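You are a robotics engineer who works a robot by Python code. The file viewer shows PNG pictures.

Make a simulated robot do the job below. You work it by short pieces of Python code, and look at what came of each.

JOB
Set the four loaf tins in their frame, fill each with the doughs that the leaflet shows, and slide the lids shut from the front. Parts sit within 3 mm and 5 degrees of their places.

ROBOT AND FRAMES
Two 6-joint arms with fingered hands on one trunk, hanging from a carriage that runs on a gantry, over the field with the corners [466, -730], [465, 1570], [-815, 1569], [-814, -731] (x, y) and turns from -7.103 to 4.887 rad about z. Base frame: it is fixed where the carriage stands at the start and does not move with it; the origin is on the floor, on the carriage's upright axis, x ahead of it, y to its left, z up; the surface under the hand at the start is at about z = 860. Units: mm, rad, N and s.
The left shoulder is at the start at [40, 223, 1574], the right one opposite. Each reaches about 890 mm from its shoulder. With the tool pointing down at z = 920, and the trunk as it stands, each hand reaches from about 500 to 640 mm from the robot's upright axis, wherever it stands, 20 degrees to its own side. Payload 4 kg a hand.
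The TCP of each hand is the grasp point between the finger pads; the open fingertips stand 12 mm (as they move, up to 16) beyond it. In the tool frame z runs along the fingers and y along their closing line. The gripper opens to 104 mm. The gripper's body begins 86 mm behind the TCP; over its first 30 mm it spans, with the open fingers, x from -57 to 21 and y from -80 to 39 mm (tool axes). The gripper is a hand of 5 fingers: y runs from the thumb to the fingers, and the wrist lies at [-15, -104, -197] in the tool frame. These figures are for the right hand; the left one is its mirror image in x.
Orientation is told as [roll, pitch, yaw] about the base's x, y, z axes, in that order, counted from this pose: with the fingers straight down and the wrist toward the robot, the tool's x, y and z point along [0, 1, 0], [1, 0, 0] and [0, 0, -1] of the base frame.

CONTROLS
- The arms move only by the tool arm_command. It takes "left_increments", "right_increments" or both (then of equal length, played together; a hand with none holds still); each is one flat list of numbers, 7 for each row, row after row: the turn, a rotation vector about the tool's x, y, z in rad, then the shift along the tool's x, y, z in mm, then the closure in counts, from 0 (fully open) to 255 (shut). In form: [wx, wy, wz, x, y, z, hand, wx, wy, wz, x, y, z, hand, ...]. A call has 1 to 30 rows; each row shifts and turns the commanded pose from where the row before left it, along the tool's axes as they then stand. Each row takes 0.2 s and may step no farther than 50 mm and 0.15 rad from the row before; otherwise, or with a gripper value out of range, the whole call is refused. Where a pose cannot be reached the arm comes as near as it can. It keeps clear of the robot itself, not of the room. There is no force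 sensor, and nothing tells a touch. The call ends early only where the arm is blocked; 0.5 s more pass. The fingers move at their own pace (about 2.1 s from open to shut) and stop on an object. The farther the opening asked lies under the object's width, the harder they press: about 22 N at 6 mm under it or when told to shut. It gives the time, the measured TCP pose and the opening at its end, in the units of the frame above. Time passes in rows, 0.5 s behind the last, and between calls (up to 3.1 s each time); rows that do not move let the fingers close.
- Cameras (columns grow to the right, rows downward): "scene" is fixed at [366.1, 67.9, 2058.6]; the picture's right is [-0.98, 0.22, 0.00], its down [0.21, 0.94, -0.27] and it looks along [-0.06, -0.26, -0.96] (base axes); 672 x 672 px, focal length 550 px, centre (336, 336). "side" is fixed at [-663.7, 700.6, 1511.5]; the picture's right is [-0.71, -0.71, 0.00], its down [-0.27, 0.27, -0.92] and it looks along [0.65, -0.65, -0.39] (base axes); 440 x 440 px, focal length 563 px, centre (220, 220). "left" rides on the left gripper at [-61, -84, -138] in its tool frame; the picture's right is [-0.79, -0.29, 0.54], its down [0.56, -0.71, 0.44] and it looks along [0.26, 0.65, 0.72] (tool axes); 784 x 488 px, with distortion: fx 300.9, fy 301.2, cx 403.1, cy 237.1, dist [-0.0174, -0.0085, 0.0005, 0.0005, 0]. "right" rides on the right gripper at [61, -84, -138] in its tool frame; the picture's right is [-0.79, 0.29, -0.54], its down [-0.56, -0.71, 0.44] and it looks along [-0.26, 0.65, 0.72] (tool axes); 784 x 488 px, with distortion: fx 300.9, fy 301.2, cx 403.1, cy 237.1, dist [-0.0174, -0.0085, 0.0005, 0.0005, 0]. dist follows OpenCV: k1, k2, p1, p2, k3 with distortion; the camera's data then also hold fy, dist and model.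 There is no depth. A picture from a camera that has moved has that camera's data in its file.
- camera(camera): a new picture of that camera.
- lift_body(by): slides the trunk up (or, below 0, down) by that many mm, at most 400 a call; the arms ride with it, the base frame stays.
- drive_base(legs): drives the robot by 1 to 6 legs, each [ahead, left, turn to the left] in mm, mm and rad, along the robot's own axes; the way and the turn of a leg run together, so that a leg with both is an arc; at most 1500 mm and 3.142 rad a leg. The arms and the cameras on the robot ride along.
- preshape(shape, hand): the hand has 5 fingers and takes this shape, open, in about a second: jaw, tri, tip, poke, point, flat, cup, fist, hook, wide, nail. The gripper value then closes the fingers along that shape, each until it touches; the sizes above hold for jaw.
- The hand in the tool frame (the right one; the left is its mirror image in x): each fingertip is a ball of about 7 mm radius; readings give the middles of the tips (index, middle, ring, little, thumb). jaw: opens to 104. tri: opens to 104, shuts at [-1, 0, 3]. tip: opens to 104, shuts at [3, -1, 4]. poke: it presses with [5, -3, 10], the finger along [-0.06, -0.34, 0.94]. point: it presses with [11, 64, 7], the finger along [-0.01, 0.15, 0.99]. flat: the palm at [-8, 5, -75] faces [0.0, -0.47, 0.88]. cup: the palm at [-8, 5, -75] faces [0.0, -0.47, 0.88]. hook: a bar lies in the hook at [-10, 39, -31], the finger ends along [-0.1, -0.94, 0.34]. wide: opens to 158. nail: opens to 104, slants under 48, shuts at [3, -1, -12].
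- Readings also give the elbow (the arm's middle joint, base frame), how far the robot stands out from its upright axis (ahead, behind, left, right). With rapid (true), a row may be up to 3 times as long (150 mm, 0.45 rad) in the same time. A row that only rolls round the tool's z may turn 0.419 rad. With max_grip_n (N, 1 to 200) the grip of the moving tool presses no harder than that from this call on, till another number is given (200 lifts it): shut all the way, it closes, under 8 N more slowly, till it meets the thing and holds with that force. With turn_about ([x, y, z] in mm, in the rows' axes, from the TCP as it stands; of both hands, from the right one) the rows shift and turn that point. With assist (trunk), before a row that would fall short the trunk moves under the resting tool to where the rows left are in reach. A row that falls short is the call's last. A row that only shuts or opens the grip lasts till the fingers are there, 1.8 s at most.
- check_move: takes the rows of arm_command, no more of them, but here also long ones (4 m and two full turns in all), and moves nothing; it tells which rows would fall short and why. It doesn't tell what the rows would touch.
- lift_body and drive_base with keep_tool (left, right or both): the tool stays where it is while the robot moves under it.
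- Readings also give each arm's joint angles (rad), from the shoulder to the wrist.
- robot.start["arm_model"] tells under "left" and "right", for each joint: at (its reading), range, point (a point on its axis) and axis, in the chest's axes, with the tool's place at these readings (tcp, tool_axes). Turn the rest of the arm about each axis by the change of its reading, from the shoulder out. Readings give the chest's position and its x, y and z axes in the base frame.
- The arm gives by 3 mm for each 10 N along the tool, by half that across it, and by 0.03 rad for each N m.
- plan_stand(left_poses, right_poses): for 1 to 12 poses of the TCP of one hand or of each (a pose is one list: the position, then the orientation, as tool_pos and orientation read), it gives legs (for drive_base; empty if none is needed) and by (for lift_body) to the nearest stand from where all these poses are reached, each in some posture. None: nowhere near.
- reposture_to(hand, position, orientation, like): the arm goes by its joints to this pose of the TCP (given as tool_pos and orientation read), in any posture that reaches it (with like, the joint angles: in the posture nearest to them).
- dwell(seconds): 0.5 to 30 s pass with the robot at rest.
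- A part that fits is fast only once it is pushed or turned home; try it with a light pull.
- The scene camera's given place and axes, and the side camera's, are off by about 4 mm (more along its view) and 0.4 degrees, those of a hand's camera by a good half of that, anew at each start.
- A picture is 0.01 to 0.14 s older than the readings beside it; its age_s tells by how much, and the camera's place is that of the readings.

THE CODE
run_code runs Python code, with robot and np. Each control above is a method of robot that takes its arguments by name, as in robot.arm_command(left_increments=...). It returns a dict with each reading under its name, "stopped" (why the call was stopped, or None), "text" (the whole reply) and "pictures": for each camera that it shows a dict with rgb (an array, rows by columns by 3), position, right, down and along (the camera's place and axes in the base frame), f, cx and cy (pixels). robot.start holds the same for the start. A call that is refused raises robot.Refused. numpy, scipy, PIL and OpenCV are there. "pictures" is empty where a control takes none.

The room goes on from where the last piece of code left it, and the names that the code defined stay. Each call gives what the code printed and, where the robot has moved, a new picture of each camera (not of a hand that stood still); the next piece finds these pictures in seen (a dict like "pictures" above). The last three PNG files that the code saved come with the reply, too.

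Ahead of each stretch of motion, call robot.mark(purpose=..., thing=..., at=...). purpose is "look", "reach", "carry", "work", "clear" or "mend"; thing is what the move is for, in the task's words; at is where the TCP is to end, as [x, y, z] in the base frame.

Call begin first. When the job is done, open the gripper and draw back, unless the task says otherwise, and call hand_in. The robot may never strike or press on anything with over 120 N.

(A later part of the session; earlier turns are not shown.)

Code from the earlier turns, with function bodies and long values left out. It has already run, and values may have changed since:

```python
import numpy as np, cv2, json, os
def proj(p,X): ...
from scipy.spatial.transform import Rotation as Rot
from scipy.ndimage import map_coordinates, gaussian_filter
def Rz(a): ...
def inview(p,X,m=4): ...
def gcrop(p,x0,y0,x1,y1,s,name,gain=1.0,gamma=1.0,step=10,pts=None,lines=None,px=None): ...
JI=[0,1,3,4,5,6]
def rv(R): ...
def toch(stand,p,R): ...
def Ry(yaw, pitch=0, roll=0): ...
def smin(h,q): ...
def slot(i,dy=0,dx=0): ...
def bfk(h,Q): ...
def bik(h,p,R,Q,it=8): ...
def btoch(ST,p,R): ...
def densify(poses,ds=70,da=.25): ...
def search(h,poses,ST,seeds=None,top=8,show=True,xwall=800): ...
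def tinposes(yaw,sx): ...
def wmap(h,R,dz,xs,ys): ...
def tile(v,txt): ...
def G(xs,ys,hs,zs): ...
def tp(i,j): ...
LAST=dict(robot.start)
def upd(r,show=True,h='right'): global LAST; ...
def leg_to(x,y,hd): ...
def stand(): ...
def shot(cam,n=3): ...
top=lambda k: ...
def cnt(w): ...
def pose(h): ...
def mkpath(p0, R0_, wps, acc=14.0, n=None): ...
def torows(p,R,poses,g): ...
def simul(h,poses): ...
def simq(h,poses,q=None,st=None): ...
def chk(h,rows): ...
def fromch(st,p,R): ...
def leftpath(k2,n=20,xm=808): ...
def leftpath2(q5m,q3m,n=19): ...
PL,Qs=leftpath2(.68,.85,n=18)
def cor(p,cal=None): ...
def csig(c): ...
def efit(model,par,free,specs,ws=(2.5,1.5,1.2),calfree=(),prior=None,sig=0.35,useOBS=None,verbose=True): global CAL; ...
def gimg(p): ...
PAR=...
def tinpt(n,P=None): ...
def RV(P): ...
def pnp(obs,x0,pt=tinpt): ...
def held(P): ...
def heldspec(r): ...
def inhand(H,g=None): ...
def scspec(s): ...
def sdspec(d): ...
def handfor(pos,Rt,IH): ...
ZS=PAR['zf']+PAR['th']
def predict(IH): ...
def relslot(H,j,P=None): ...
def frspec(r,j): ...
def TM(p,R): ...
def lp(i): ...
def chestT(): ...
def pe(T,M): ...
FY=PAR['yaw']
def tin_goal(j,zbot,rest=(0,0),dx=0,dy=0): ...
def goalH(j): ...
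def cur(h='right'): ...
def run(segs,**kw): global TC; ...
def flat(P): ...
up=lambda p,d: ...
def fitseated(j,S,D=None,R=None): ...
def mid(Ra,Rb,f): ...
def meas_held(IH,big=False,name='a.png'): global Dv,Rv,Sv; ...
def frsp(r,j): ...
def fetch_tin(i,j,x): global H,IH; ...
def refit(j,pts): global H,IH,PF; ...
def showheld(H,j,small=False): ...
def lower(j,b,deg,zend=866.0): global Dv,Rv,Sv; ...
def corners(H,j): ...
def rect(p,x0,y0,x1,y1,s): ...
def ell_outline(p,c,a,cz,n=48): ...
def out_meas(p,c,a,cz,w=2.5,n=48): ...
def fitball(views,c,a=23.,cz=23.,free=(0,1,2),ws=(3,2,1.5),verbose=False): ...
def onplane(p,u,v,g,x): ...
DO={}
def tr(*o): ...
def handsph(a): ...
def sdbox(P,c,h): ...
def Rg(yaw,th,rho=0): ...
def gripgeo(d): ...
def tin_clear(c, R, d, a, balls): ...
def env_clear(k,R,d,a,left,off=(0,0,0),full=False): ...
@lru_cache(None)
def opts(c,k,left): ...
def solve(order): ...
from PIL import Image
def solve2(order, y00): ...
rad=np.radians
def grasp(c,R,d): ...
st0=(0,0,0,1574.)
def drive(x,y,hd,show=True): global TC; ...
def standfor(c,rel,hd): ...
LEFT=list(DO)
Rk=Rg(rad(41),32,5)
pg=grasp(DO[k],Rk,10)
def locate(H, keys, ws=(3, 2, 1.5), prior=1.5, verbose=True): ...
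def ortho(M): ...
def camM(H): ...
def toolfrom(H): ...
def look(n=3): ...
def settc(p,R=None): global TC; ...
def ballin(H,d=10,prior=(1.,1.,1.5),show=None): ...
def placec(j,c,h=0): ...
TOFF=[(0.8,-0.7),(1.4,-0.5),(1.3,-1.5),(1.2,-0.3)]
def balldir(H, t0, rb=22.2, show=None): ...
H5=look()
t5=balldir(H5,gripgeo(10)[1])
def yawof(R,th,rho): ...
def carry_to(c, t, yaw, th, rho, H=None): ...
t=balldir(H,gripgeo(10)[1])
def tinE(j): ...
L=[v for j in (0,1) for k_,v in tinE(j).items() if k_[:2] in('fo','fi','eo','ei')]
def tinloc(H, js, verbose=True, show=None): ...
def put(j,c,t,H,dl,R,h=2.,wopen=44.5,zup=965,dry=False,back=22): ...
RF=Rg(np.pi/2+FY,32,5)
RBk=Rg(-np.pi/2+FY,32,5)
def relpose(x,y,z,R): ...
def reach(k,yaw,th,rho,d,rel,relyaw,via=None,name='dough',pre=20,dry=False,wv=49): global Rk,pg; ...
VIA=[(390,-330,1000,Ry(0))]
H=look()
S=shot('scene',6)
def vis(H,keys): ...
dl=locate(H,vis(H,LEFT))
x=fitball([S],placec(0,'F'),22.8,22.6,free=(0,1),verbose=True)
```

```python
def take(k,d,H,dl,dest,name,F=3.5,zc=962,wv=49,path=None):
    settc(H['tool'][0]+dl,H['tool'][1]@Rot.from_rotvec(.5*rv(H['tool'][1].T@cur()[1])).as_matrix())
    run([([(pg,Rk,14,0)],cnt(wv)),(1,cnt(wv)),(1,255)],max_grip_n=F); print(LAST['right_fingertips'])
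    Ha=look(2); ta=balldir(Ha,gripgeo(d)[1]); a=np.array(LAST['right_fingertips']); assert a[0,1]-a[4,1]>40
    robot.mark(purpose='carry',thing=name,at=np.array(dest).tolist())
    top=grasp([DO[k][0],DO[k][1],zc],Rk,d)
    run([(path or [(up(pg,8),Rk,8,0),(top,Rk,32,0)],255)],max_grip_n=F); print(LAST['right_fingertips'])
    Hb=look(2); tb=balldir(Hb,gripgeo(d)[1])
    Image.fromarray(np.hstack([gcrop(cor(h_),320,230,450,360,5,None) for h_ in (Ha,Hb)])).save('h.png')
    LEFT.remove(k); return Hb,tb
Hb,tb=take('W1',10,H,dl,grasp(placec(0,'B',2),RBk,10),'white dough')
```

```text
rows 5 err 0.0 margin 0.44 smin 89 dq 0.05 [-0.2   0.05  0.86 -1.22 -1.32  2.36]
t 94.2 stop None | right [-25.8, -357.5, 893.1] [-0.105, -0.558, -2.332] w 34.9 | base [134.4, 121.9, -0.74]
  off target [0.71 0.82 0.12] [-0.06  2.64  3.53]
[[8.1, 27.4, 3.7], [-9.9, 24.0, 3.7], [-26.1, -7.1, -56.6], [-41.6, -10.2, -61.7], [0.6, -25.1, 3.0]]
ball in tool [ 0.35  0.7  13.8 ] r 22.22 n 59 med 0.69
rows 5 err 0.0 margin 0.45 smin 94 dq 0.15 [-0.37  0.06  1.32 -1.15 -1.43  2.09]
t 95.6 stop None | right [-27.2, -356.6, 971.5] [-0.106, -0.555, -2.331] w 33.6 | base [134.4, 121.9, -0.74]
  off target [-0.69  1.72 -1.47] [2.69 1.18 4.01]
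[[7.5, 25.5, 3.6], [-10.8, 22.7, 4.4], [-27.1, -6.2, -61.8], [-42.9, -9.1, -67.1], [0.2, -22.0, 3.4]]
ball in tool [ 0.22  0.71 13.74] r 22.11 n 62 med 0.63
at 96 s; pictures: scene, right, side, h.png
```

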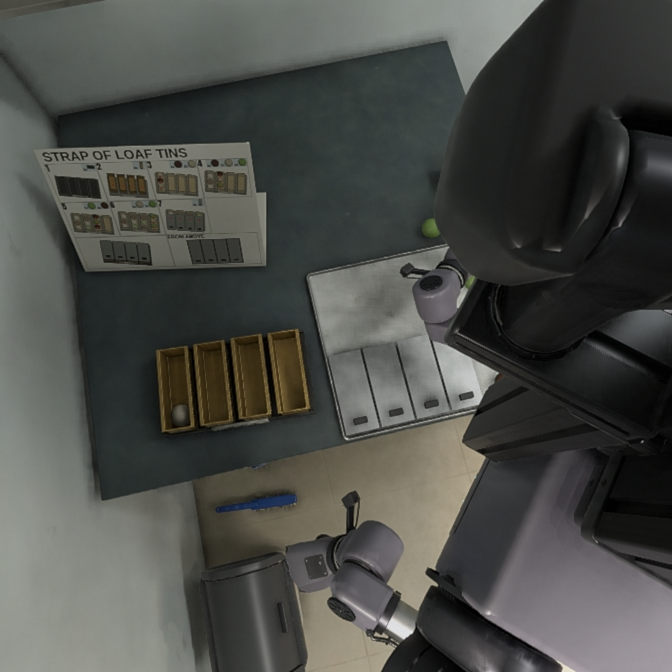

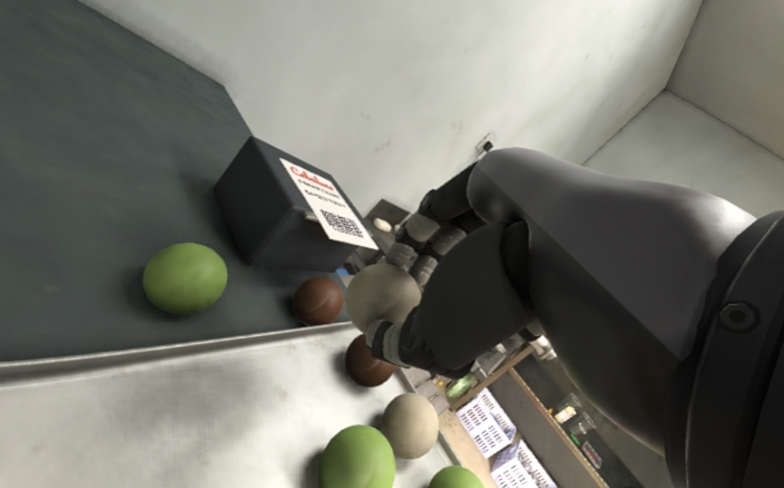

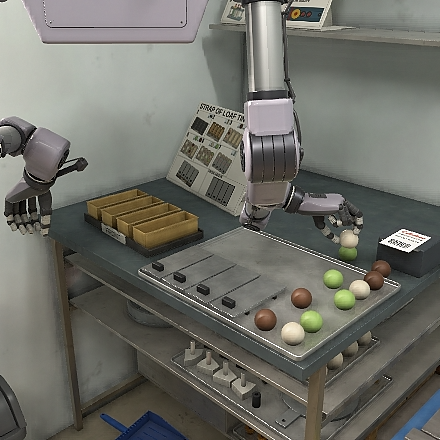

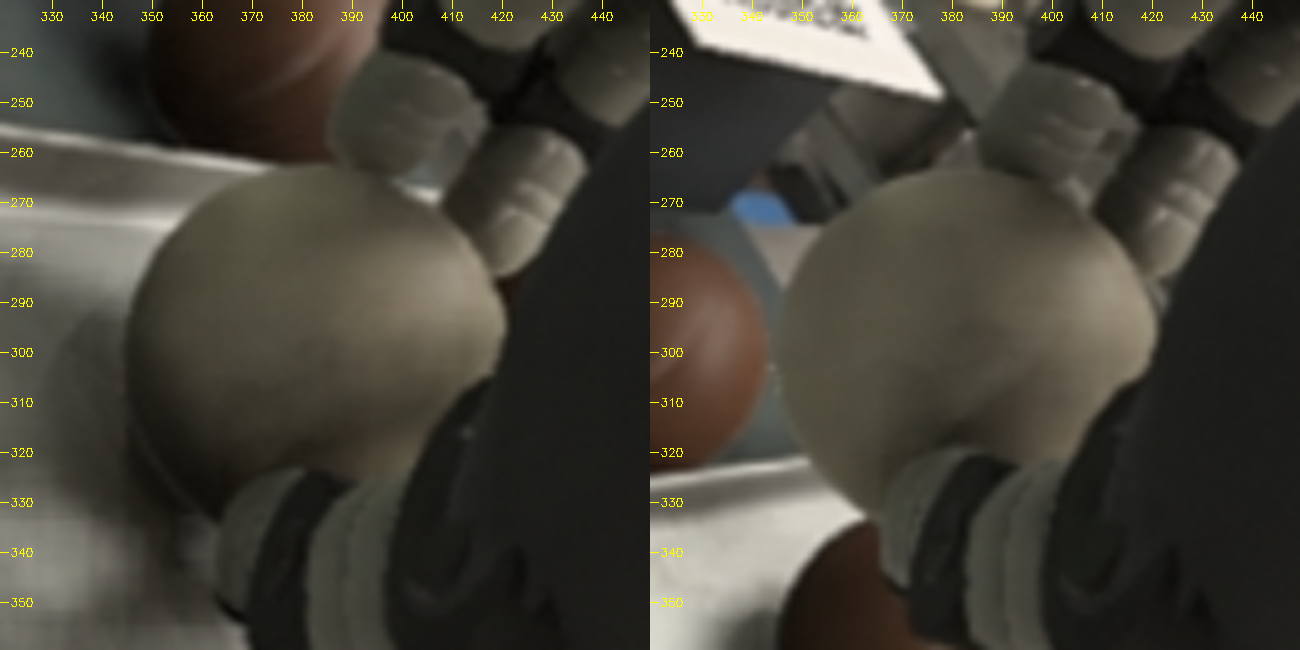

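```python
carry_to(placec(0,'B'),tb,-np.pi/2+FY,32,5,Hb); print(LAST['right_fingertips'])
H=look(); t=balldir(H,gripgeo(10)[1]); dl=tinloc(H,(0,),show='h.png')
print('ball',H['tool'][0]+H['tool'][1]@t,'place',placec(0,'B'))
```

```text
t 98.2 stop None stand [ 443.9   214.1     0.01 1572.9 ] aim [444.39 212.31   0.01] meas-cmd [-0.44  0.94  1.03] [-2.85  2.74  3.87]
[[8.2, 24.6, 3.5], [-10.8, 22.7, 4.4], [-27.1, -6.2, -61.8], [-42.9, -9.1, -67.1], [0.2, -22.0, 3.4]]
ball in tool [ 0.81  0.71 13.98] r 21.84 n 61 med 0.82
tin delta [ 0.39 -0.03 -0.24] n 7 med 0.18
ball [ 650.69 -252.64  960.32] place [ 649.27 -255.83  885.69]
at 98 s; pictures: scene, right, left, side, h.png
```

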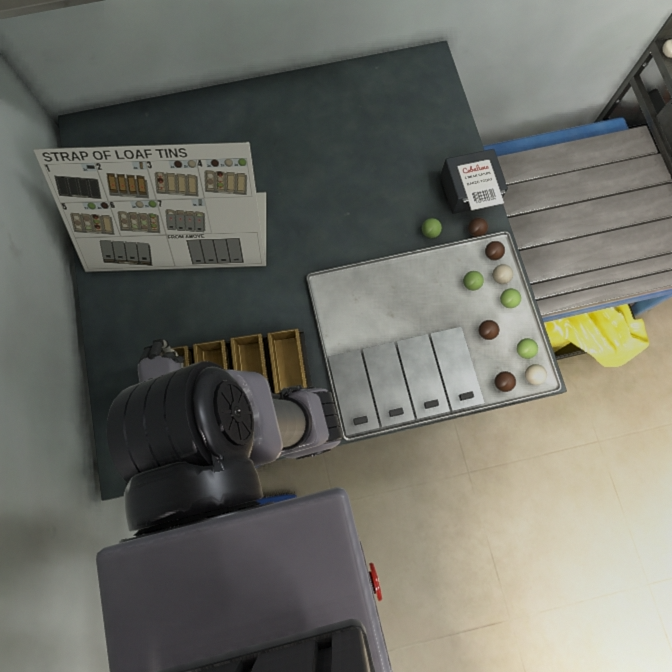

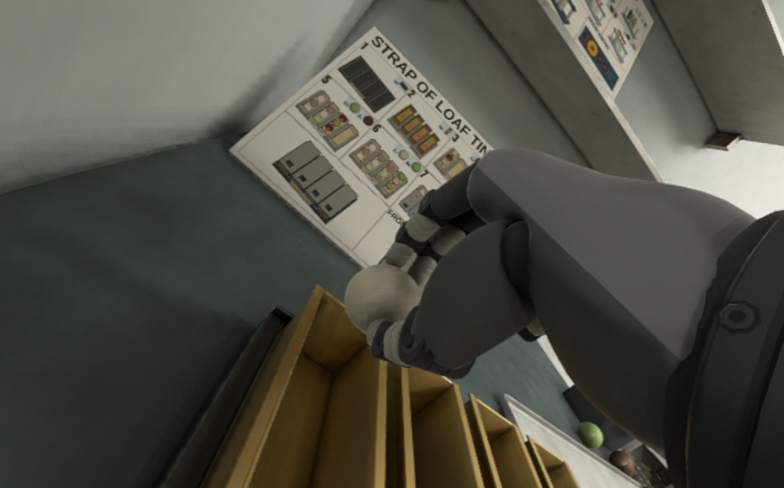

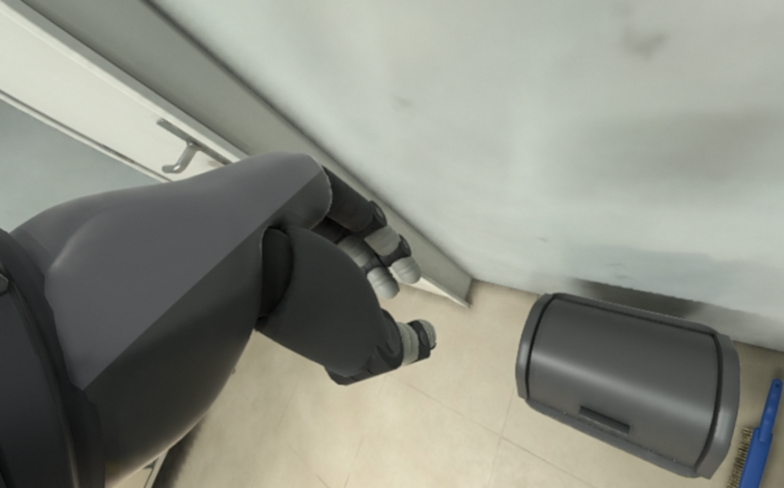

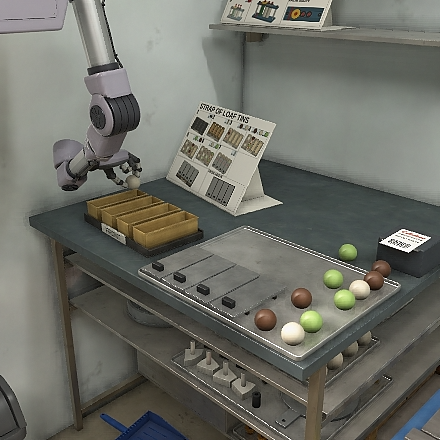

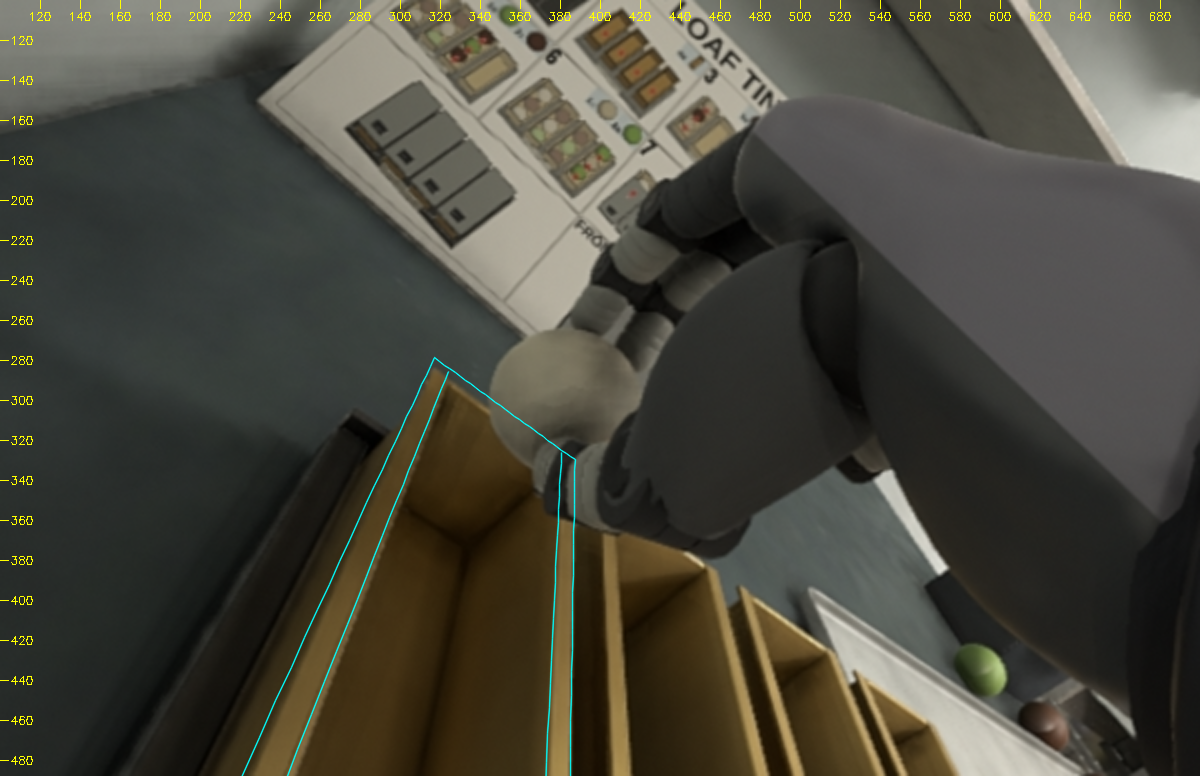

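```python
print({k:PAR[k] for k in ['tw','tl','th','bw','wt']})
L=[v for j in range(4) for k_,v in tinE(j).items() if k_[:2] in('fo','fi','eo','bi')]
gcrop(cor(H),200,250,600,488,4,'h.png',lines=L,step=20,gain=1.4)
gcrop(cor(H),200,250,600,488,4,'h2.png',step=20,gain=1.4)
```

```text
{'tw': np.float64(66.21762736051066), 'tl': np.float64(172.87216870381127), 'th': np.float64(58.00872528517131), 'bw': np.float64(55.842650062745975), 'wt': np.float64(1.5834923367005138)}
at 98 s; pictures: h.png, h2.png
```

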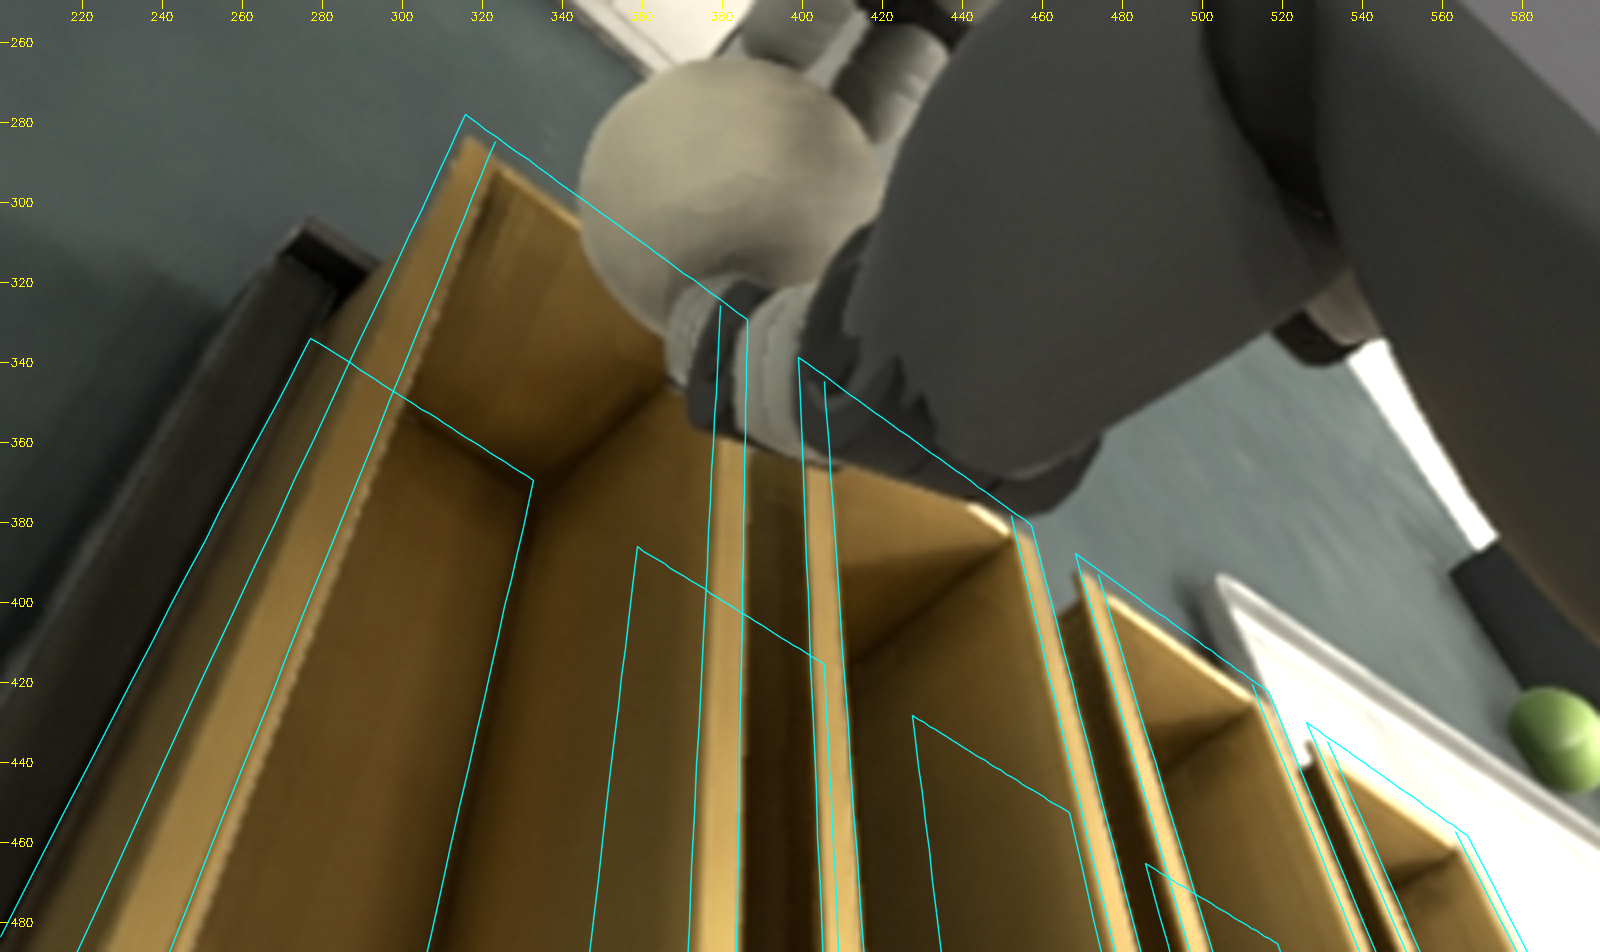

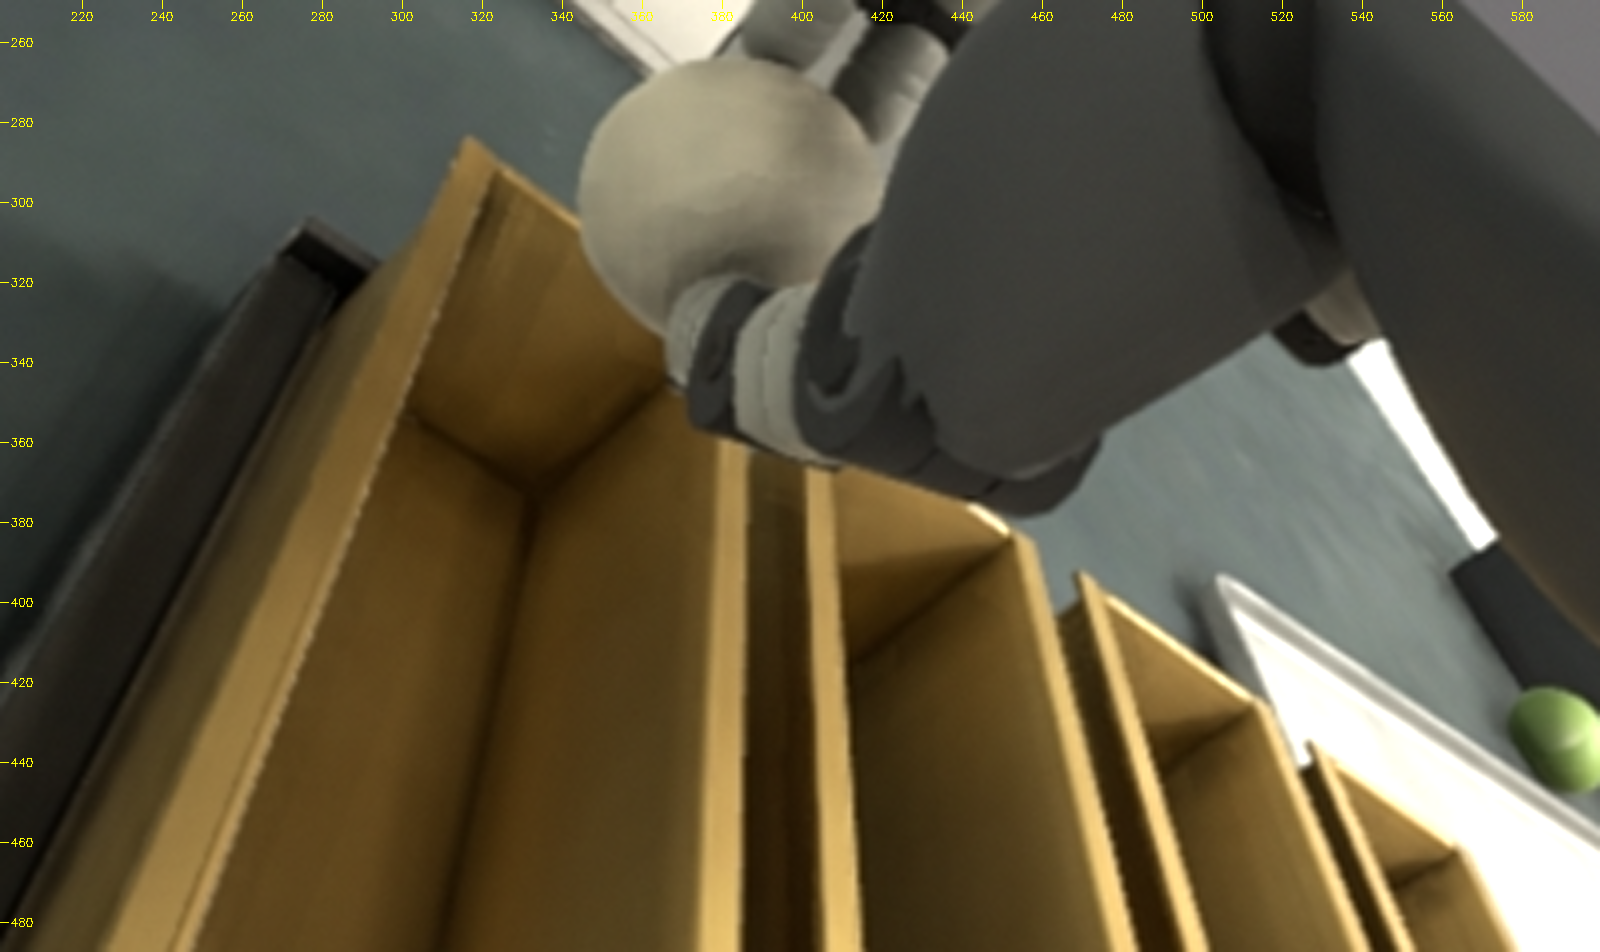

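```python
HM=np.zeros((488,784),np.uint8)
cv2.fillPoly(HM,[np.array([(355,335),(352,368),(385,388),(460,394),(482,366),(520,346),(545,346),(600,402),(660,457),(670,488),(784,488),(784,205),(740,205),(620,175),(520,140),(485,146),(425,183),(392,226),(380,255),(352,265),(337,290),(340,320)],np.int32)],1)
def tinloc(H,js=(0,1,2,3),verbose=True,show=None,rng=4.5):
    q=cor(H); o=q['position']; Q=Rz(FY); X=[];T=[];LL=[]
    NR={'foL':[1,0,0],'foR':[-1,0,0],'fiL':[-1,0,0],'fiR':[1,0,0],'eoF':[0,1,0],'eoB':[0,-1,0],'eiF':[0,-1,0],'eiB':[0,1,0]}
    for j in js:
        E=tinE(j)
        for k,n in NR.items():
            a,b=E[k]
            if (o-a)@(Q@n)>-3: continue
            LL.append((a,b)); m=40 if k[0]=='f' else 20
            P=a+np.outer(np.linspace(.03,.97,m),b-a); ok=inview(q,P,8); P=P[ok]
            if not len(P): continue
            uv=proj(q,P).round().astype(int); P=P[HM[uv[:,1],uv[:,0]]==0]
            X+=list(P); T+=[(b-a)/np.linalg.norm(b-a)]*len(P)
    X=np.array(X);T=np.array(T); u0=proj(q,X); tg=proj(q,X+T)-u0; nn=np.c_[-tg[:,1],tg[:,0]]; nn/=np.linalg.norm(nn,axis=1)[:,None]
    J=np.stack([((proj(q,X-e)-u0)*nn).sum(1) for e in np.eye(3)],1)
    g=gimg(H); oo=np.arange(-20,20.01,.1); G=u0[:,None]+oo[None,:,None]*nn[:,None]
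    pr=np.stack([map_coordinates(g[...,c],[G[...,1],G[...,0]],order=1,mode='nearest') for c in range(3)],2)
    m=np.linalg.norm(pr[:,14:]-pr[:,:-14],axis=2); oo=oo[7:-7]; m=m/(m.max(1,keepdims=True)+.03)
    def sc(Ds): i=np.clip(np.round((Ds@J.T-oo[0])*10).astype(int),0,len(oo)-1); return m[np.arange(len(X))[None],i].mean(1)-.003*(Ds**2).sum(1)
    gr=lambda r,s: np.stack(np.meshgrid(*[np.arange(-r,r+1e-6,s)]*3),-1).reshape(-1,3)
    Ds=gr(rng,.5); d=Ds[sc(Ds).argmax()]; Ds=d+gr(.6,.1); s=sc(Ds); d=Ds[s.argmax()]
    if verbose: print('tin delta',d,'n',len(X),'score',s.max().round(2))
    if show: gcrop(q,130,130,650,488,3,show,lines=[(a-d,b-d) for a,b in LL],step=20,gain=1.3)
    return d
dl=tinloc(H,show='h.png')
print('reading - picture',pose('right')[0]-H['tool'][0])
```

```text
tin delta [ 2.3 -1.9  2. ] n 155 score 0.67
reading - picture [ 0.86 -0.76  1.1 ]
at 98 s; pictures: h.png
```

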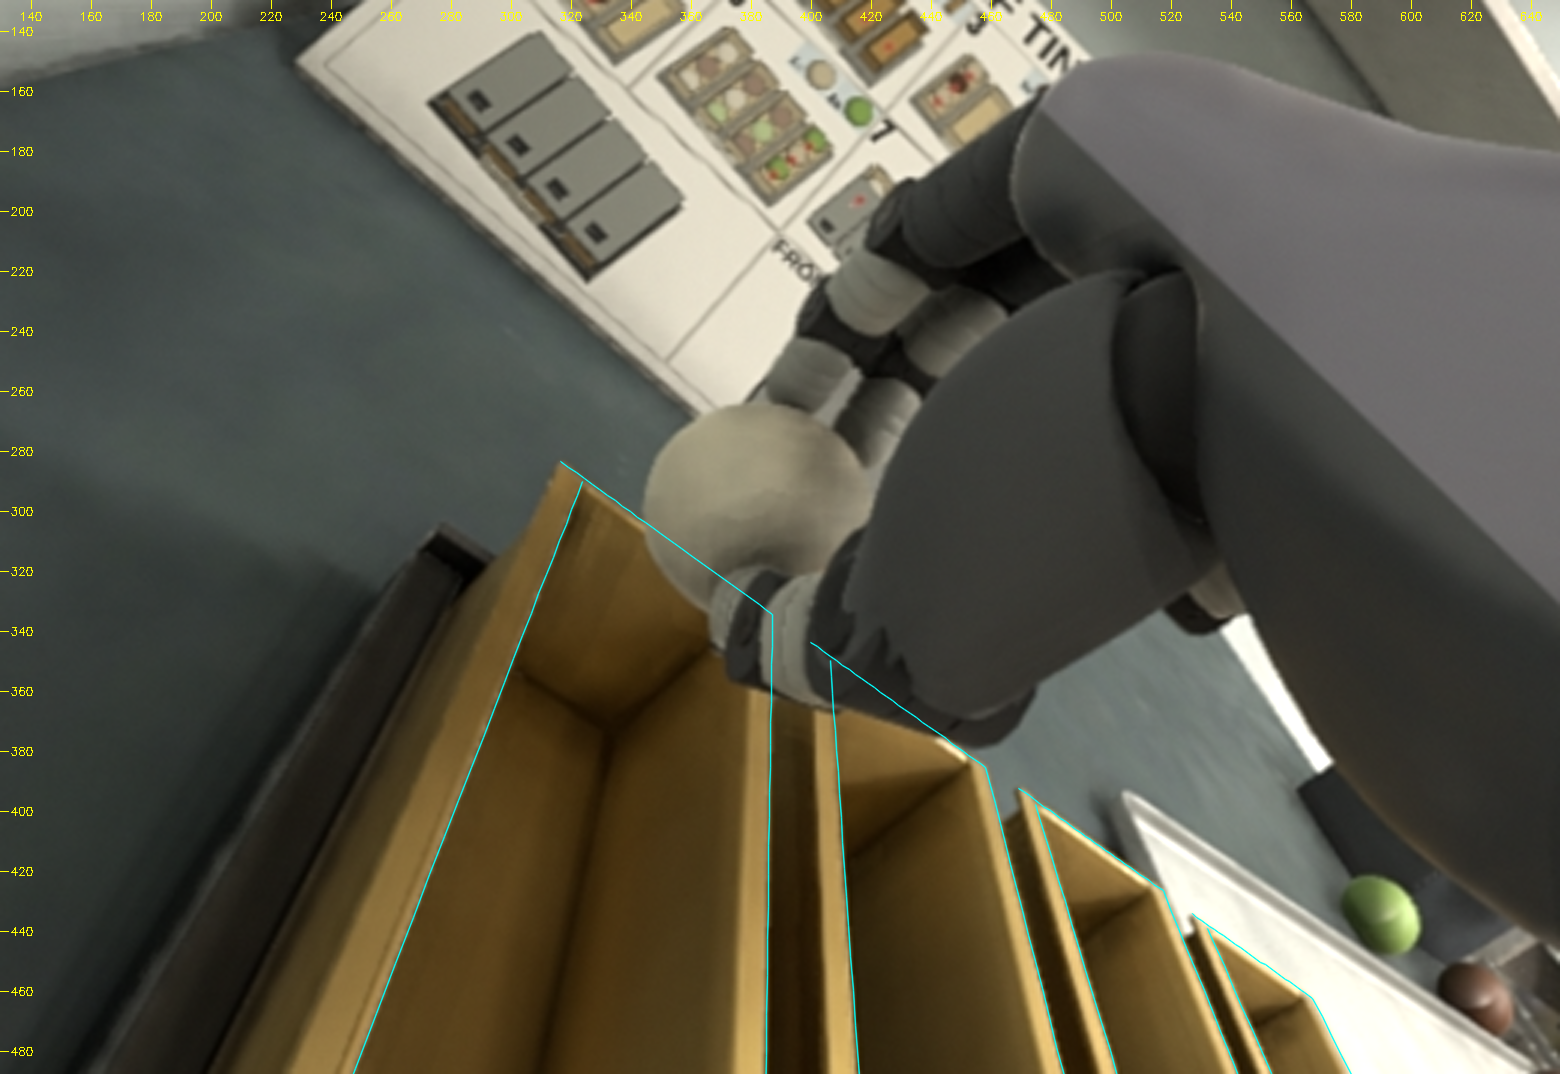

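```python
def after(j,c,rb=22.8):
    H=look(); dl=tinloc(H); c0=placec(j,c,1.5)
    x=fitball([H],c0-dl,22.8,22.6,free=(0,1),verbose=False); print('off',Rz(-FY)@(x[:3]+dl-c0))
    u,v=proj(cor(H),c0-dl)[0].astype(int)
    gcrop(cor(H),max(u-130,0),max(min(v+90,488)-220,0),u+130,min(v+90,488),4,'h.png',pts=ell_outline(H,c0-dl,22.8,22.6,24)[0],step=20,gain=1.5)
    PL[j,c]=(H,dl); return H,dl
PL={}
put(0,'B',t,H,dl,RBk)
H,dl=after(0,'B')
```

```text
rows 8 err 0.0 margin 0.45 smin 94 dq 0.10 [-0.23  0.05  0.92 -1.2  -1.33  2.34]
t 101.0 stop None | right [648.5, -244.6, 899.1] [-0.105, -0.56, -1.586] w 42.7 | base [444.1, 215.8, 0.016]
  off target [-1.53  3.25 -0.09] [-3.84  1.92 -0.78]
[[8.1, 29.0, 3.9], [-10.5, 27.7, 4.0], [-27.3, -6.7, -61.0], [-41.8, -9.5, -65.8], [-0.7, -28.4, 2.8]]
rows 5 err 0.0 margin 0.43 smin 99 dq 0.14 [-0.37  0.03  1.34 -1.17 -1.45  2.08]
t 103.2 stop None | right [649.0, -235.8, 974.8] [-0.107, -0.559, -1.586] w 44.5 | base [444.1, 215.8, 0.016]
  off target [-3.46  0.53 -1.2 ] [-2.82  3.61 -1.83]
tin delta [ 2.3 -2.   1.2] n 169 score 0.71
off [-1.49 -4.07  0.  ]
at 103 s; pictures: scene, right, side, h.png
```

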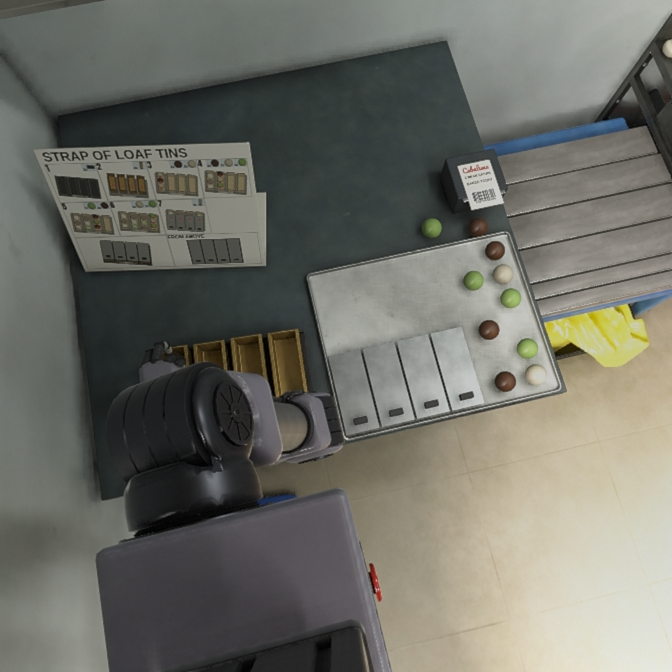

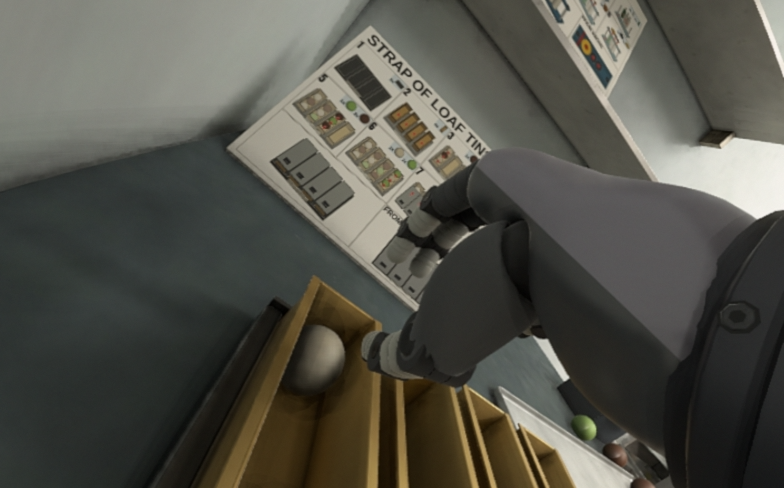

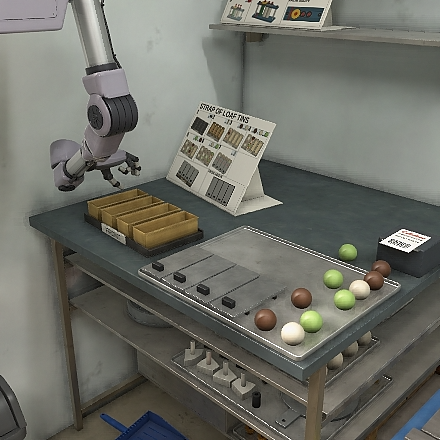

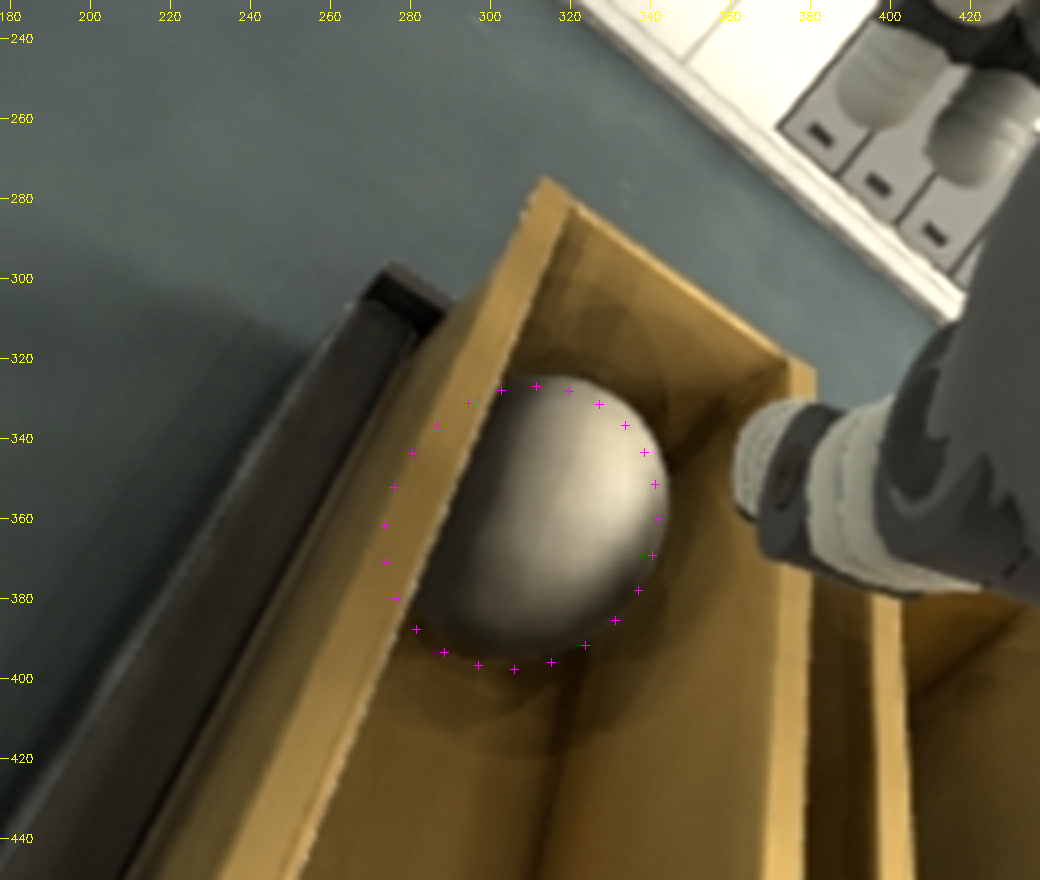

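```python
k='B0'
for yaw,rho in [(-187,-9),(-187,-6),(-190,-6),(-185,-12),(-190,-9)]:
    R=Rg(rad(yaw),0,rho)
    print(yaw,rho,[(round(env_clear(k,R,8,31.0,LEFT,off=-s*R[:,2]+[0,max(0,s-15)*.3,0])[0],1),env_clear(k,R,8,31.0,LEFT,off=-s*R[:,2]+[0,max(0,s-15)*.3,0])[1]) for s in (0,10,20,30,40,50,70)])
for rho in (-9,-5,0,5):
    for h in (6,8,10,12): print(rho,h,tin_clear([0,0,-39.5+h],Rg(rad(-90),0,rho),8,29,[55.5,-55.5]))
q0=np.array(LAST['right_joint angles'])[JI]; s=stand(); pr,Rr_=toch((s[0],s[1],s[2],0),*cur())
for ry in (-130,-120):
  for x in (200,250,300):
    row=[]
    for y in (-400,-450,-500,-550):
        R=Rg(rad(ry),0,-9); P=mkpath(pr,Rr_,[(grasp([x,y,960],R,8),R,50,0),(grasp([x,y,878],R,8),R,50,0)]); o=simq('right',P,q0,st0)
        row.append('%d: e%.0f m%.2f s%.0f q2 %.2f q6 %.2f'%(y,o[0],o[1],o[2],o[4][1],o[4][5]))
    print(ry,x,row)
```

```text
-187 -9 [(8.9, 'rim'), (11.1, 'box'), (13.6, 'box'), (17.7, 'box'), (22.0, 'box'), (26.4, 'box'), (40.0, 'box')]
-187 -6 [(7.1, 'box'), (8.1, 'box'), (10.7, 'box'), (14.8, 'box'), (19.0, 'box'), (23.4, 'box'), (36.4, 'box')]
-190 -6 [(8.5, 'rim'), (9.9, 'box'), (12.0, 'box'), (15.3, 'box'), (19.2, 'box'), (23.4, 'box'), (36.0, 'box')]
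-185 -12 [(9.0, 'rim'), (12.5, 'box'), (15.2, 'box'), (19.2, 'box'), (23.7, 'box'), (28.4, 'box'), (42.6, 'box')]
-190 -9 [(7.9, 'rim'), (12.8, 'box'), (14.7, 'box'), (18.1, 'box'), (22.1, 'box'), (26.4, 'box'), (39.5, 'box')]
-9 6 {'side': (-1.7, 'ring2.0'), 'end': (31.7, 'mid2.0'), 'floor': (21.6, 'mid0.0'), 'ball': (-0.6, 'th0.0')}
-9 8 {'side': (0.2, 'ring2.0'), 'end': (32.3, 'mid2.0'), 'floor': (23.6, 'mid0.0'), 'ball': (0.5, 'th0.0')}
-9 10 {'side': (2.2, 'ring2.0'), 'end': (32.9, 'mid2.0'), 'floor': (25.6, 'mid0.0'), 'ball': (1.6, 'th0.0')}
-9 12 {'side': (3.4, 'mid1.5'), 'end': (33.6, 'mid2.0'), 'floor': (27.6, 'mid0.0'), 'ball': (2.8, 'th0.0')}
-5 6 {'side': (0.4, 'ring2.0'), 'end': (32.0, 'mid2.0'), 'floor': (22.4, 'mid0.0'), 'ball': (-0.5, 'th0.0')}
-5 8 {'side': (2.4, 'ring2.0'), 'end': (32.6, 'mid2.0'), 'floor': (24.4, 'mid0.0'), 'ball': (0.5, 'th0.0')}
-5 10 {'side': (4.4, 'ring2.0'), 'end': (33.2, 'mid2.0'), 'floor': (26.4, 'mid0.0'), 'ball': (1.6, 'th0.0')}
-5 12 {'side': (5.8, 'mid1.25'), 'end': (34.0, 'mid2.0'), 'floor': (28.4, 'mid0.0'), 'ball': (2.8, 'th0.0')}
0 6 {'side': (3.0, 'ring2.0'), 'end': (32.3, 'mid2.0'), 'floor': (23.2, 'mid0.0'), 'ball': (-0.5, 'th0.0')}
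0 8 {'side': (5.0, 'ring2.0'), 'end': (32.9, 'mid2.0'), 'floor': (25.2, 'mid0.0'), 'ball': (0.5, 'th0.0')}
0 10 {'side': (6.8, 'idx1.5'), 'end': (33.6, 'mid2.0'), 'floor': (27.2, 'mid0.0'), 'ball': (1.6, 'th0.0')}
0 12 {'side': (7.0, 'idx1.25'), 'end': (34.4, 'mid2.0'), 'floor': (29.2, 'mid0.0'), 'ball': (2.8, 'th0.0')}
5 6 {'side': (3.2, 'idx1.75'), 'end': (32.5, 'mid2.0'), 'floor': (22.6, 'idx0.0'), 'ball': (-0.6, 'th0.0')}
5 8 {'side': (3.4, 'idx1.5'), 'end': (33.1, 'mid2.0'), 'floor': (24.6, 'idx0.0'), 'ball': (0.5, 'th0.0')}
5 10 {'side': (3.7, 'idx1.5'), 'end': (33.8, 'mid2.0'), 'floor': (26.6, 'idx0.0'), 'ball': (1.6, 'th0.0')}
5 12 {'side': (4.4, 'idx1.5'), 'end': (34.6, 'mid2.0'), 'floor': (28.6, 'idx0.0'), 'ball': (2.8, 'th0.0')}
-130 200 ['-400: e0 m0.38 s127 q2 0.03 q6 2.52', '-450: e0 m0.39 s127 q2 0.14 q6 2.51', '-500: e0 m0.41 s123 q2 0.25 q6 2.49', '-550: e0 m0.44 s115 q2 0.34 q6 2.47']
-130 250 ['-400: e0 m0.35 s124 q2 0.03 q6 2.51', '-450: e0 m0.37 s121 q2 0.13 q6 2.48', '-500: e0 m0.40 s114 q2 0.23 q6 2.46', '-550: e0 m0.44 s104 q2 0.32 q6 2.43']
-130 300 ['-400: e0 m0.34 s112 q2 0.03 q6 2.50', '-450: e0 m0.36 s107 q2 0.12 q6 2.47', '-500: e0 m0.40 s99 q2 0.21 q6 2.44', '-550: e0 m0.44 s86 q2 0.29 q6 2.41']
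-120 200 ['-400: e0 m0.42 s127 q2 0.03 q6 2.42', '-450: e0 m0.44 s126 q2 0.14 q6 2.40', '-500: e0 m0.44 s123 q2 0.25 q6 2.39', '-550: e0 m0.45 s117 q2 0.35 q6 2.37']
-120 250 ['-400: e0 m0.42 s124 q2 0.03 q6 2.39', '-450: e0 m0.44 s122 q2 0.13 q6 2.37', '-500: e0 m0.44 s117 q2 0.23 q6 2.35', '-550: e0 m0.45 s109 q2 0.32 q6 2.33']
-120 300 ['-400: e0 m0.42 s116 q2 0.02 q6 2.38', '-450: e0 m0.44 s112 q2 0.12 q6 2.35', '-500: e0 m0.44 s106 q2 0.22 q6 2.33', '-550: e0 m0.45 s94 q2 0.30 q6 2.30']
at 103 s; pictures: none, as the robot has not moved
```

```python
def reach(k,yaw,th,rho,d,rel,relyaw,via=None,name='dough',pre=20,wv=49,side=(0,0,0)):
    global Rk,pg
    Rk=Rg(rad(yaw),th,rho); pg=grasp(DO[k],Rk,d)
    cl=[round(env_clear(k,Rk,d,31.6,LEFT,off=-s*Rk[:,2]+np.array(side)*max(0,s-pre)/48)[0],1) for s in (0,10,20,40,70)]; print('clear',cl); assert min(cl)>4
    robot.mark(purpose='reach',thing=name,at=pg.tolist())
    drive(*standfor(DO[k],rel,rad(yaw-relyaw)))
    H=look(1); settc(.5*(H['tool'][0]+pose('right')[0]))
    w=[(*relpose(*v),45,90) for v in (via or [])]
    w+=[(pg-(pre+48)*Rk[:,2]+side,Rk,45,25),(pg-pre*Rk[:,2],Rk,25,0)]
    # whole-path clearance
    worst=(1e9,)
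    for p,R in mkpath(*cur(),w):
        v=env_clear(k,R,d,31.6,LEFT,off=p-grasp(DO[k],R,d)); worst=min(worst,v)
    print('path',worst); assert worst[0]>4
    run([(w,cnt(wv))])
    H=look(); V=vis(H,LEFT); dl=locate(H,V)
    gcrop(cor(H),150,100,650,488,2,'h.png',pts=np.vstack([ell_outline(H,DO[q]-dl,22.8,22.6,24)[0] for q in V]),step=20)
    return H,dl
def vis(H,keys):
    out=[]
    for k in keys:
        if not inview(cor(H),DO[k][None],30)[0] or np.linalg.norm(DO[k]-H['position'])>330: continue
        u,v=proj(cor(H),DO[k])[0].astype(int)
        if u<410 or HM[v,u]==0: out.append(k)
    return out
H,dl=reach('B0',-189,0,-6,11,(230,-470),-130,name='brown dough',pre=22,side=(0,18,0))
S=shot('scene',6); gcrop(cor(S),140,320,320,445,8,'s.png',gain=1.4,pts=np.vstack([ell_outline(S,placec(0,c_,2),22.8,22.6,16)[0] for c_ in 'FB']))
```

```text
clear [8.6, 9.7, 10.8, 19.4, 39.5]
t 106.5 stop None stand [ 195.2    13.1    -1.03 1574.1 ] aim [194.2   12.4   -1.03] meas-cmd [-3.57  3.89 -2.  ] [-0.28  0.84  2.64]
path (11.004270157758798, 'box', 'idx1.5')
rows 10 err 0.0 margin 0.37 smin 127 dq 0.14 [-0.24  0.2   1.36 -0.34 -1.5   2.41]
t 109.6 stop None | right [-88.9, -425.1, 913.9] [0.102, -0.005, 2.987] w 48.9 | base [195.3, 11.9, -1.031]
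  off target [-0.01 -1.64 -1.02] [3.46 4.52 2.48]
delta [-1.72 -0.3  -0.16] n 80 med 0.45
at 110 s; pictures: scene, right, left, side, h.png, s.png
```

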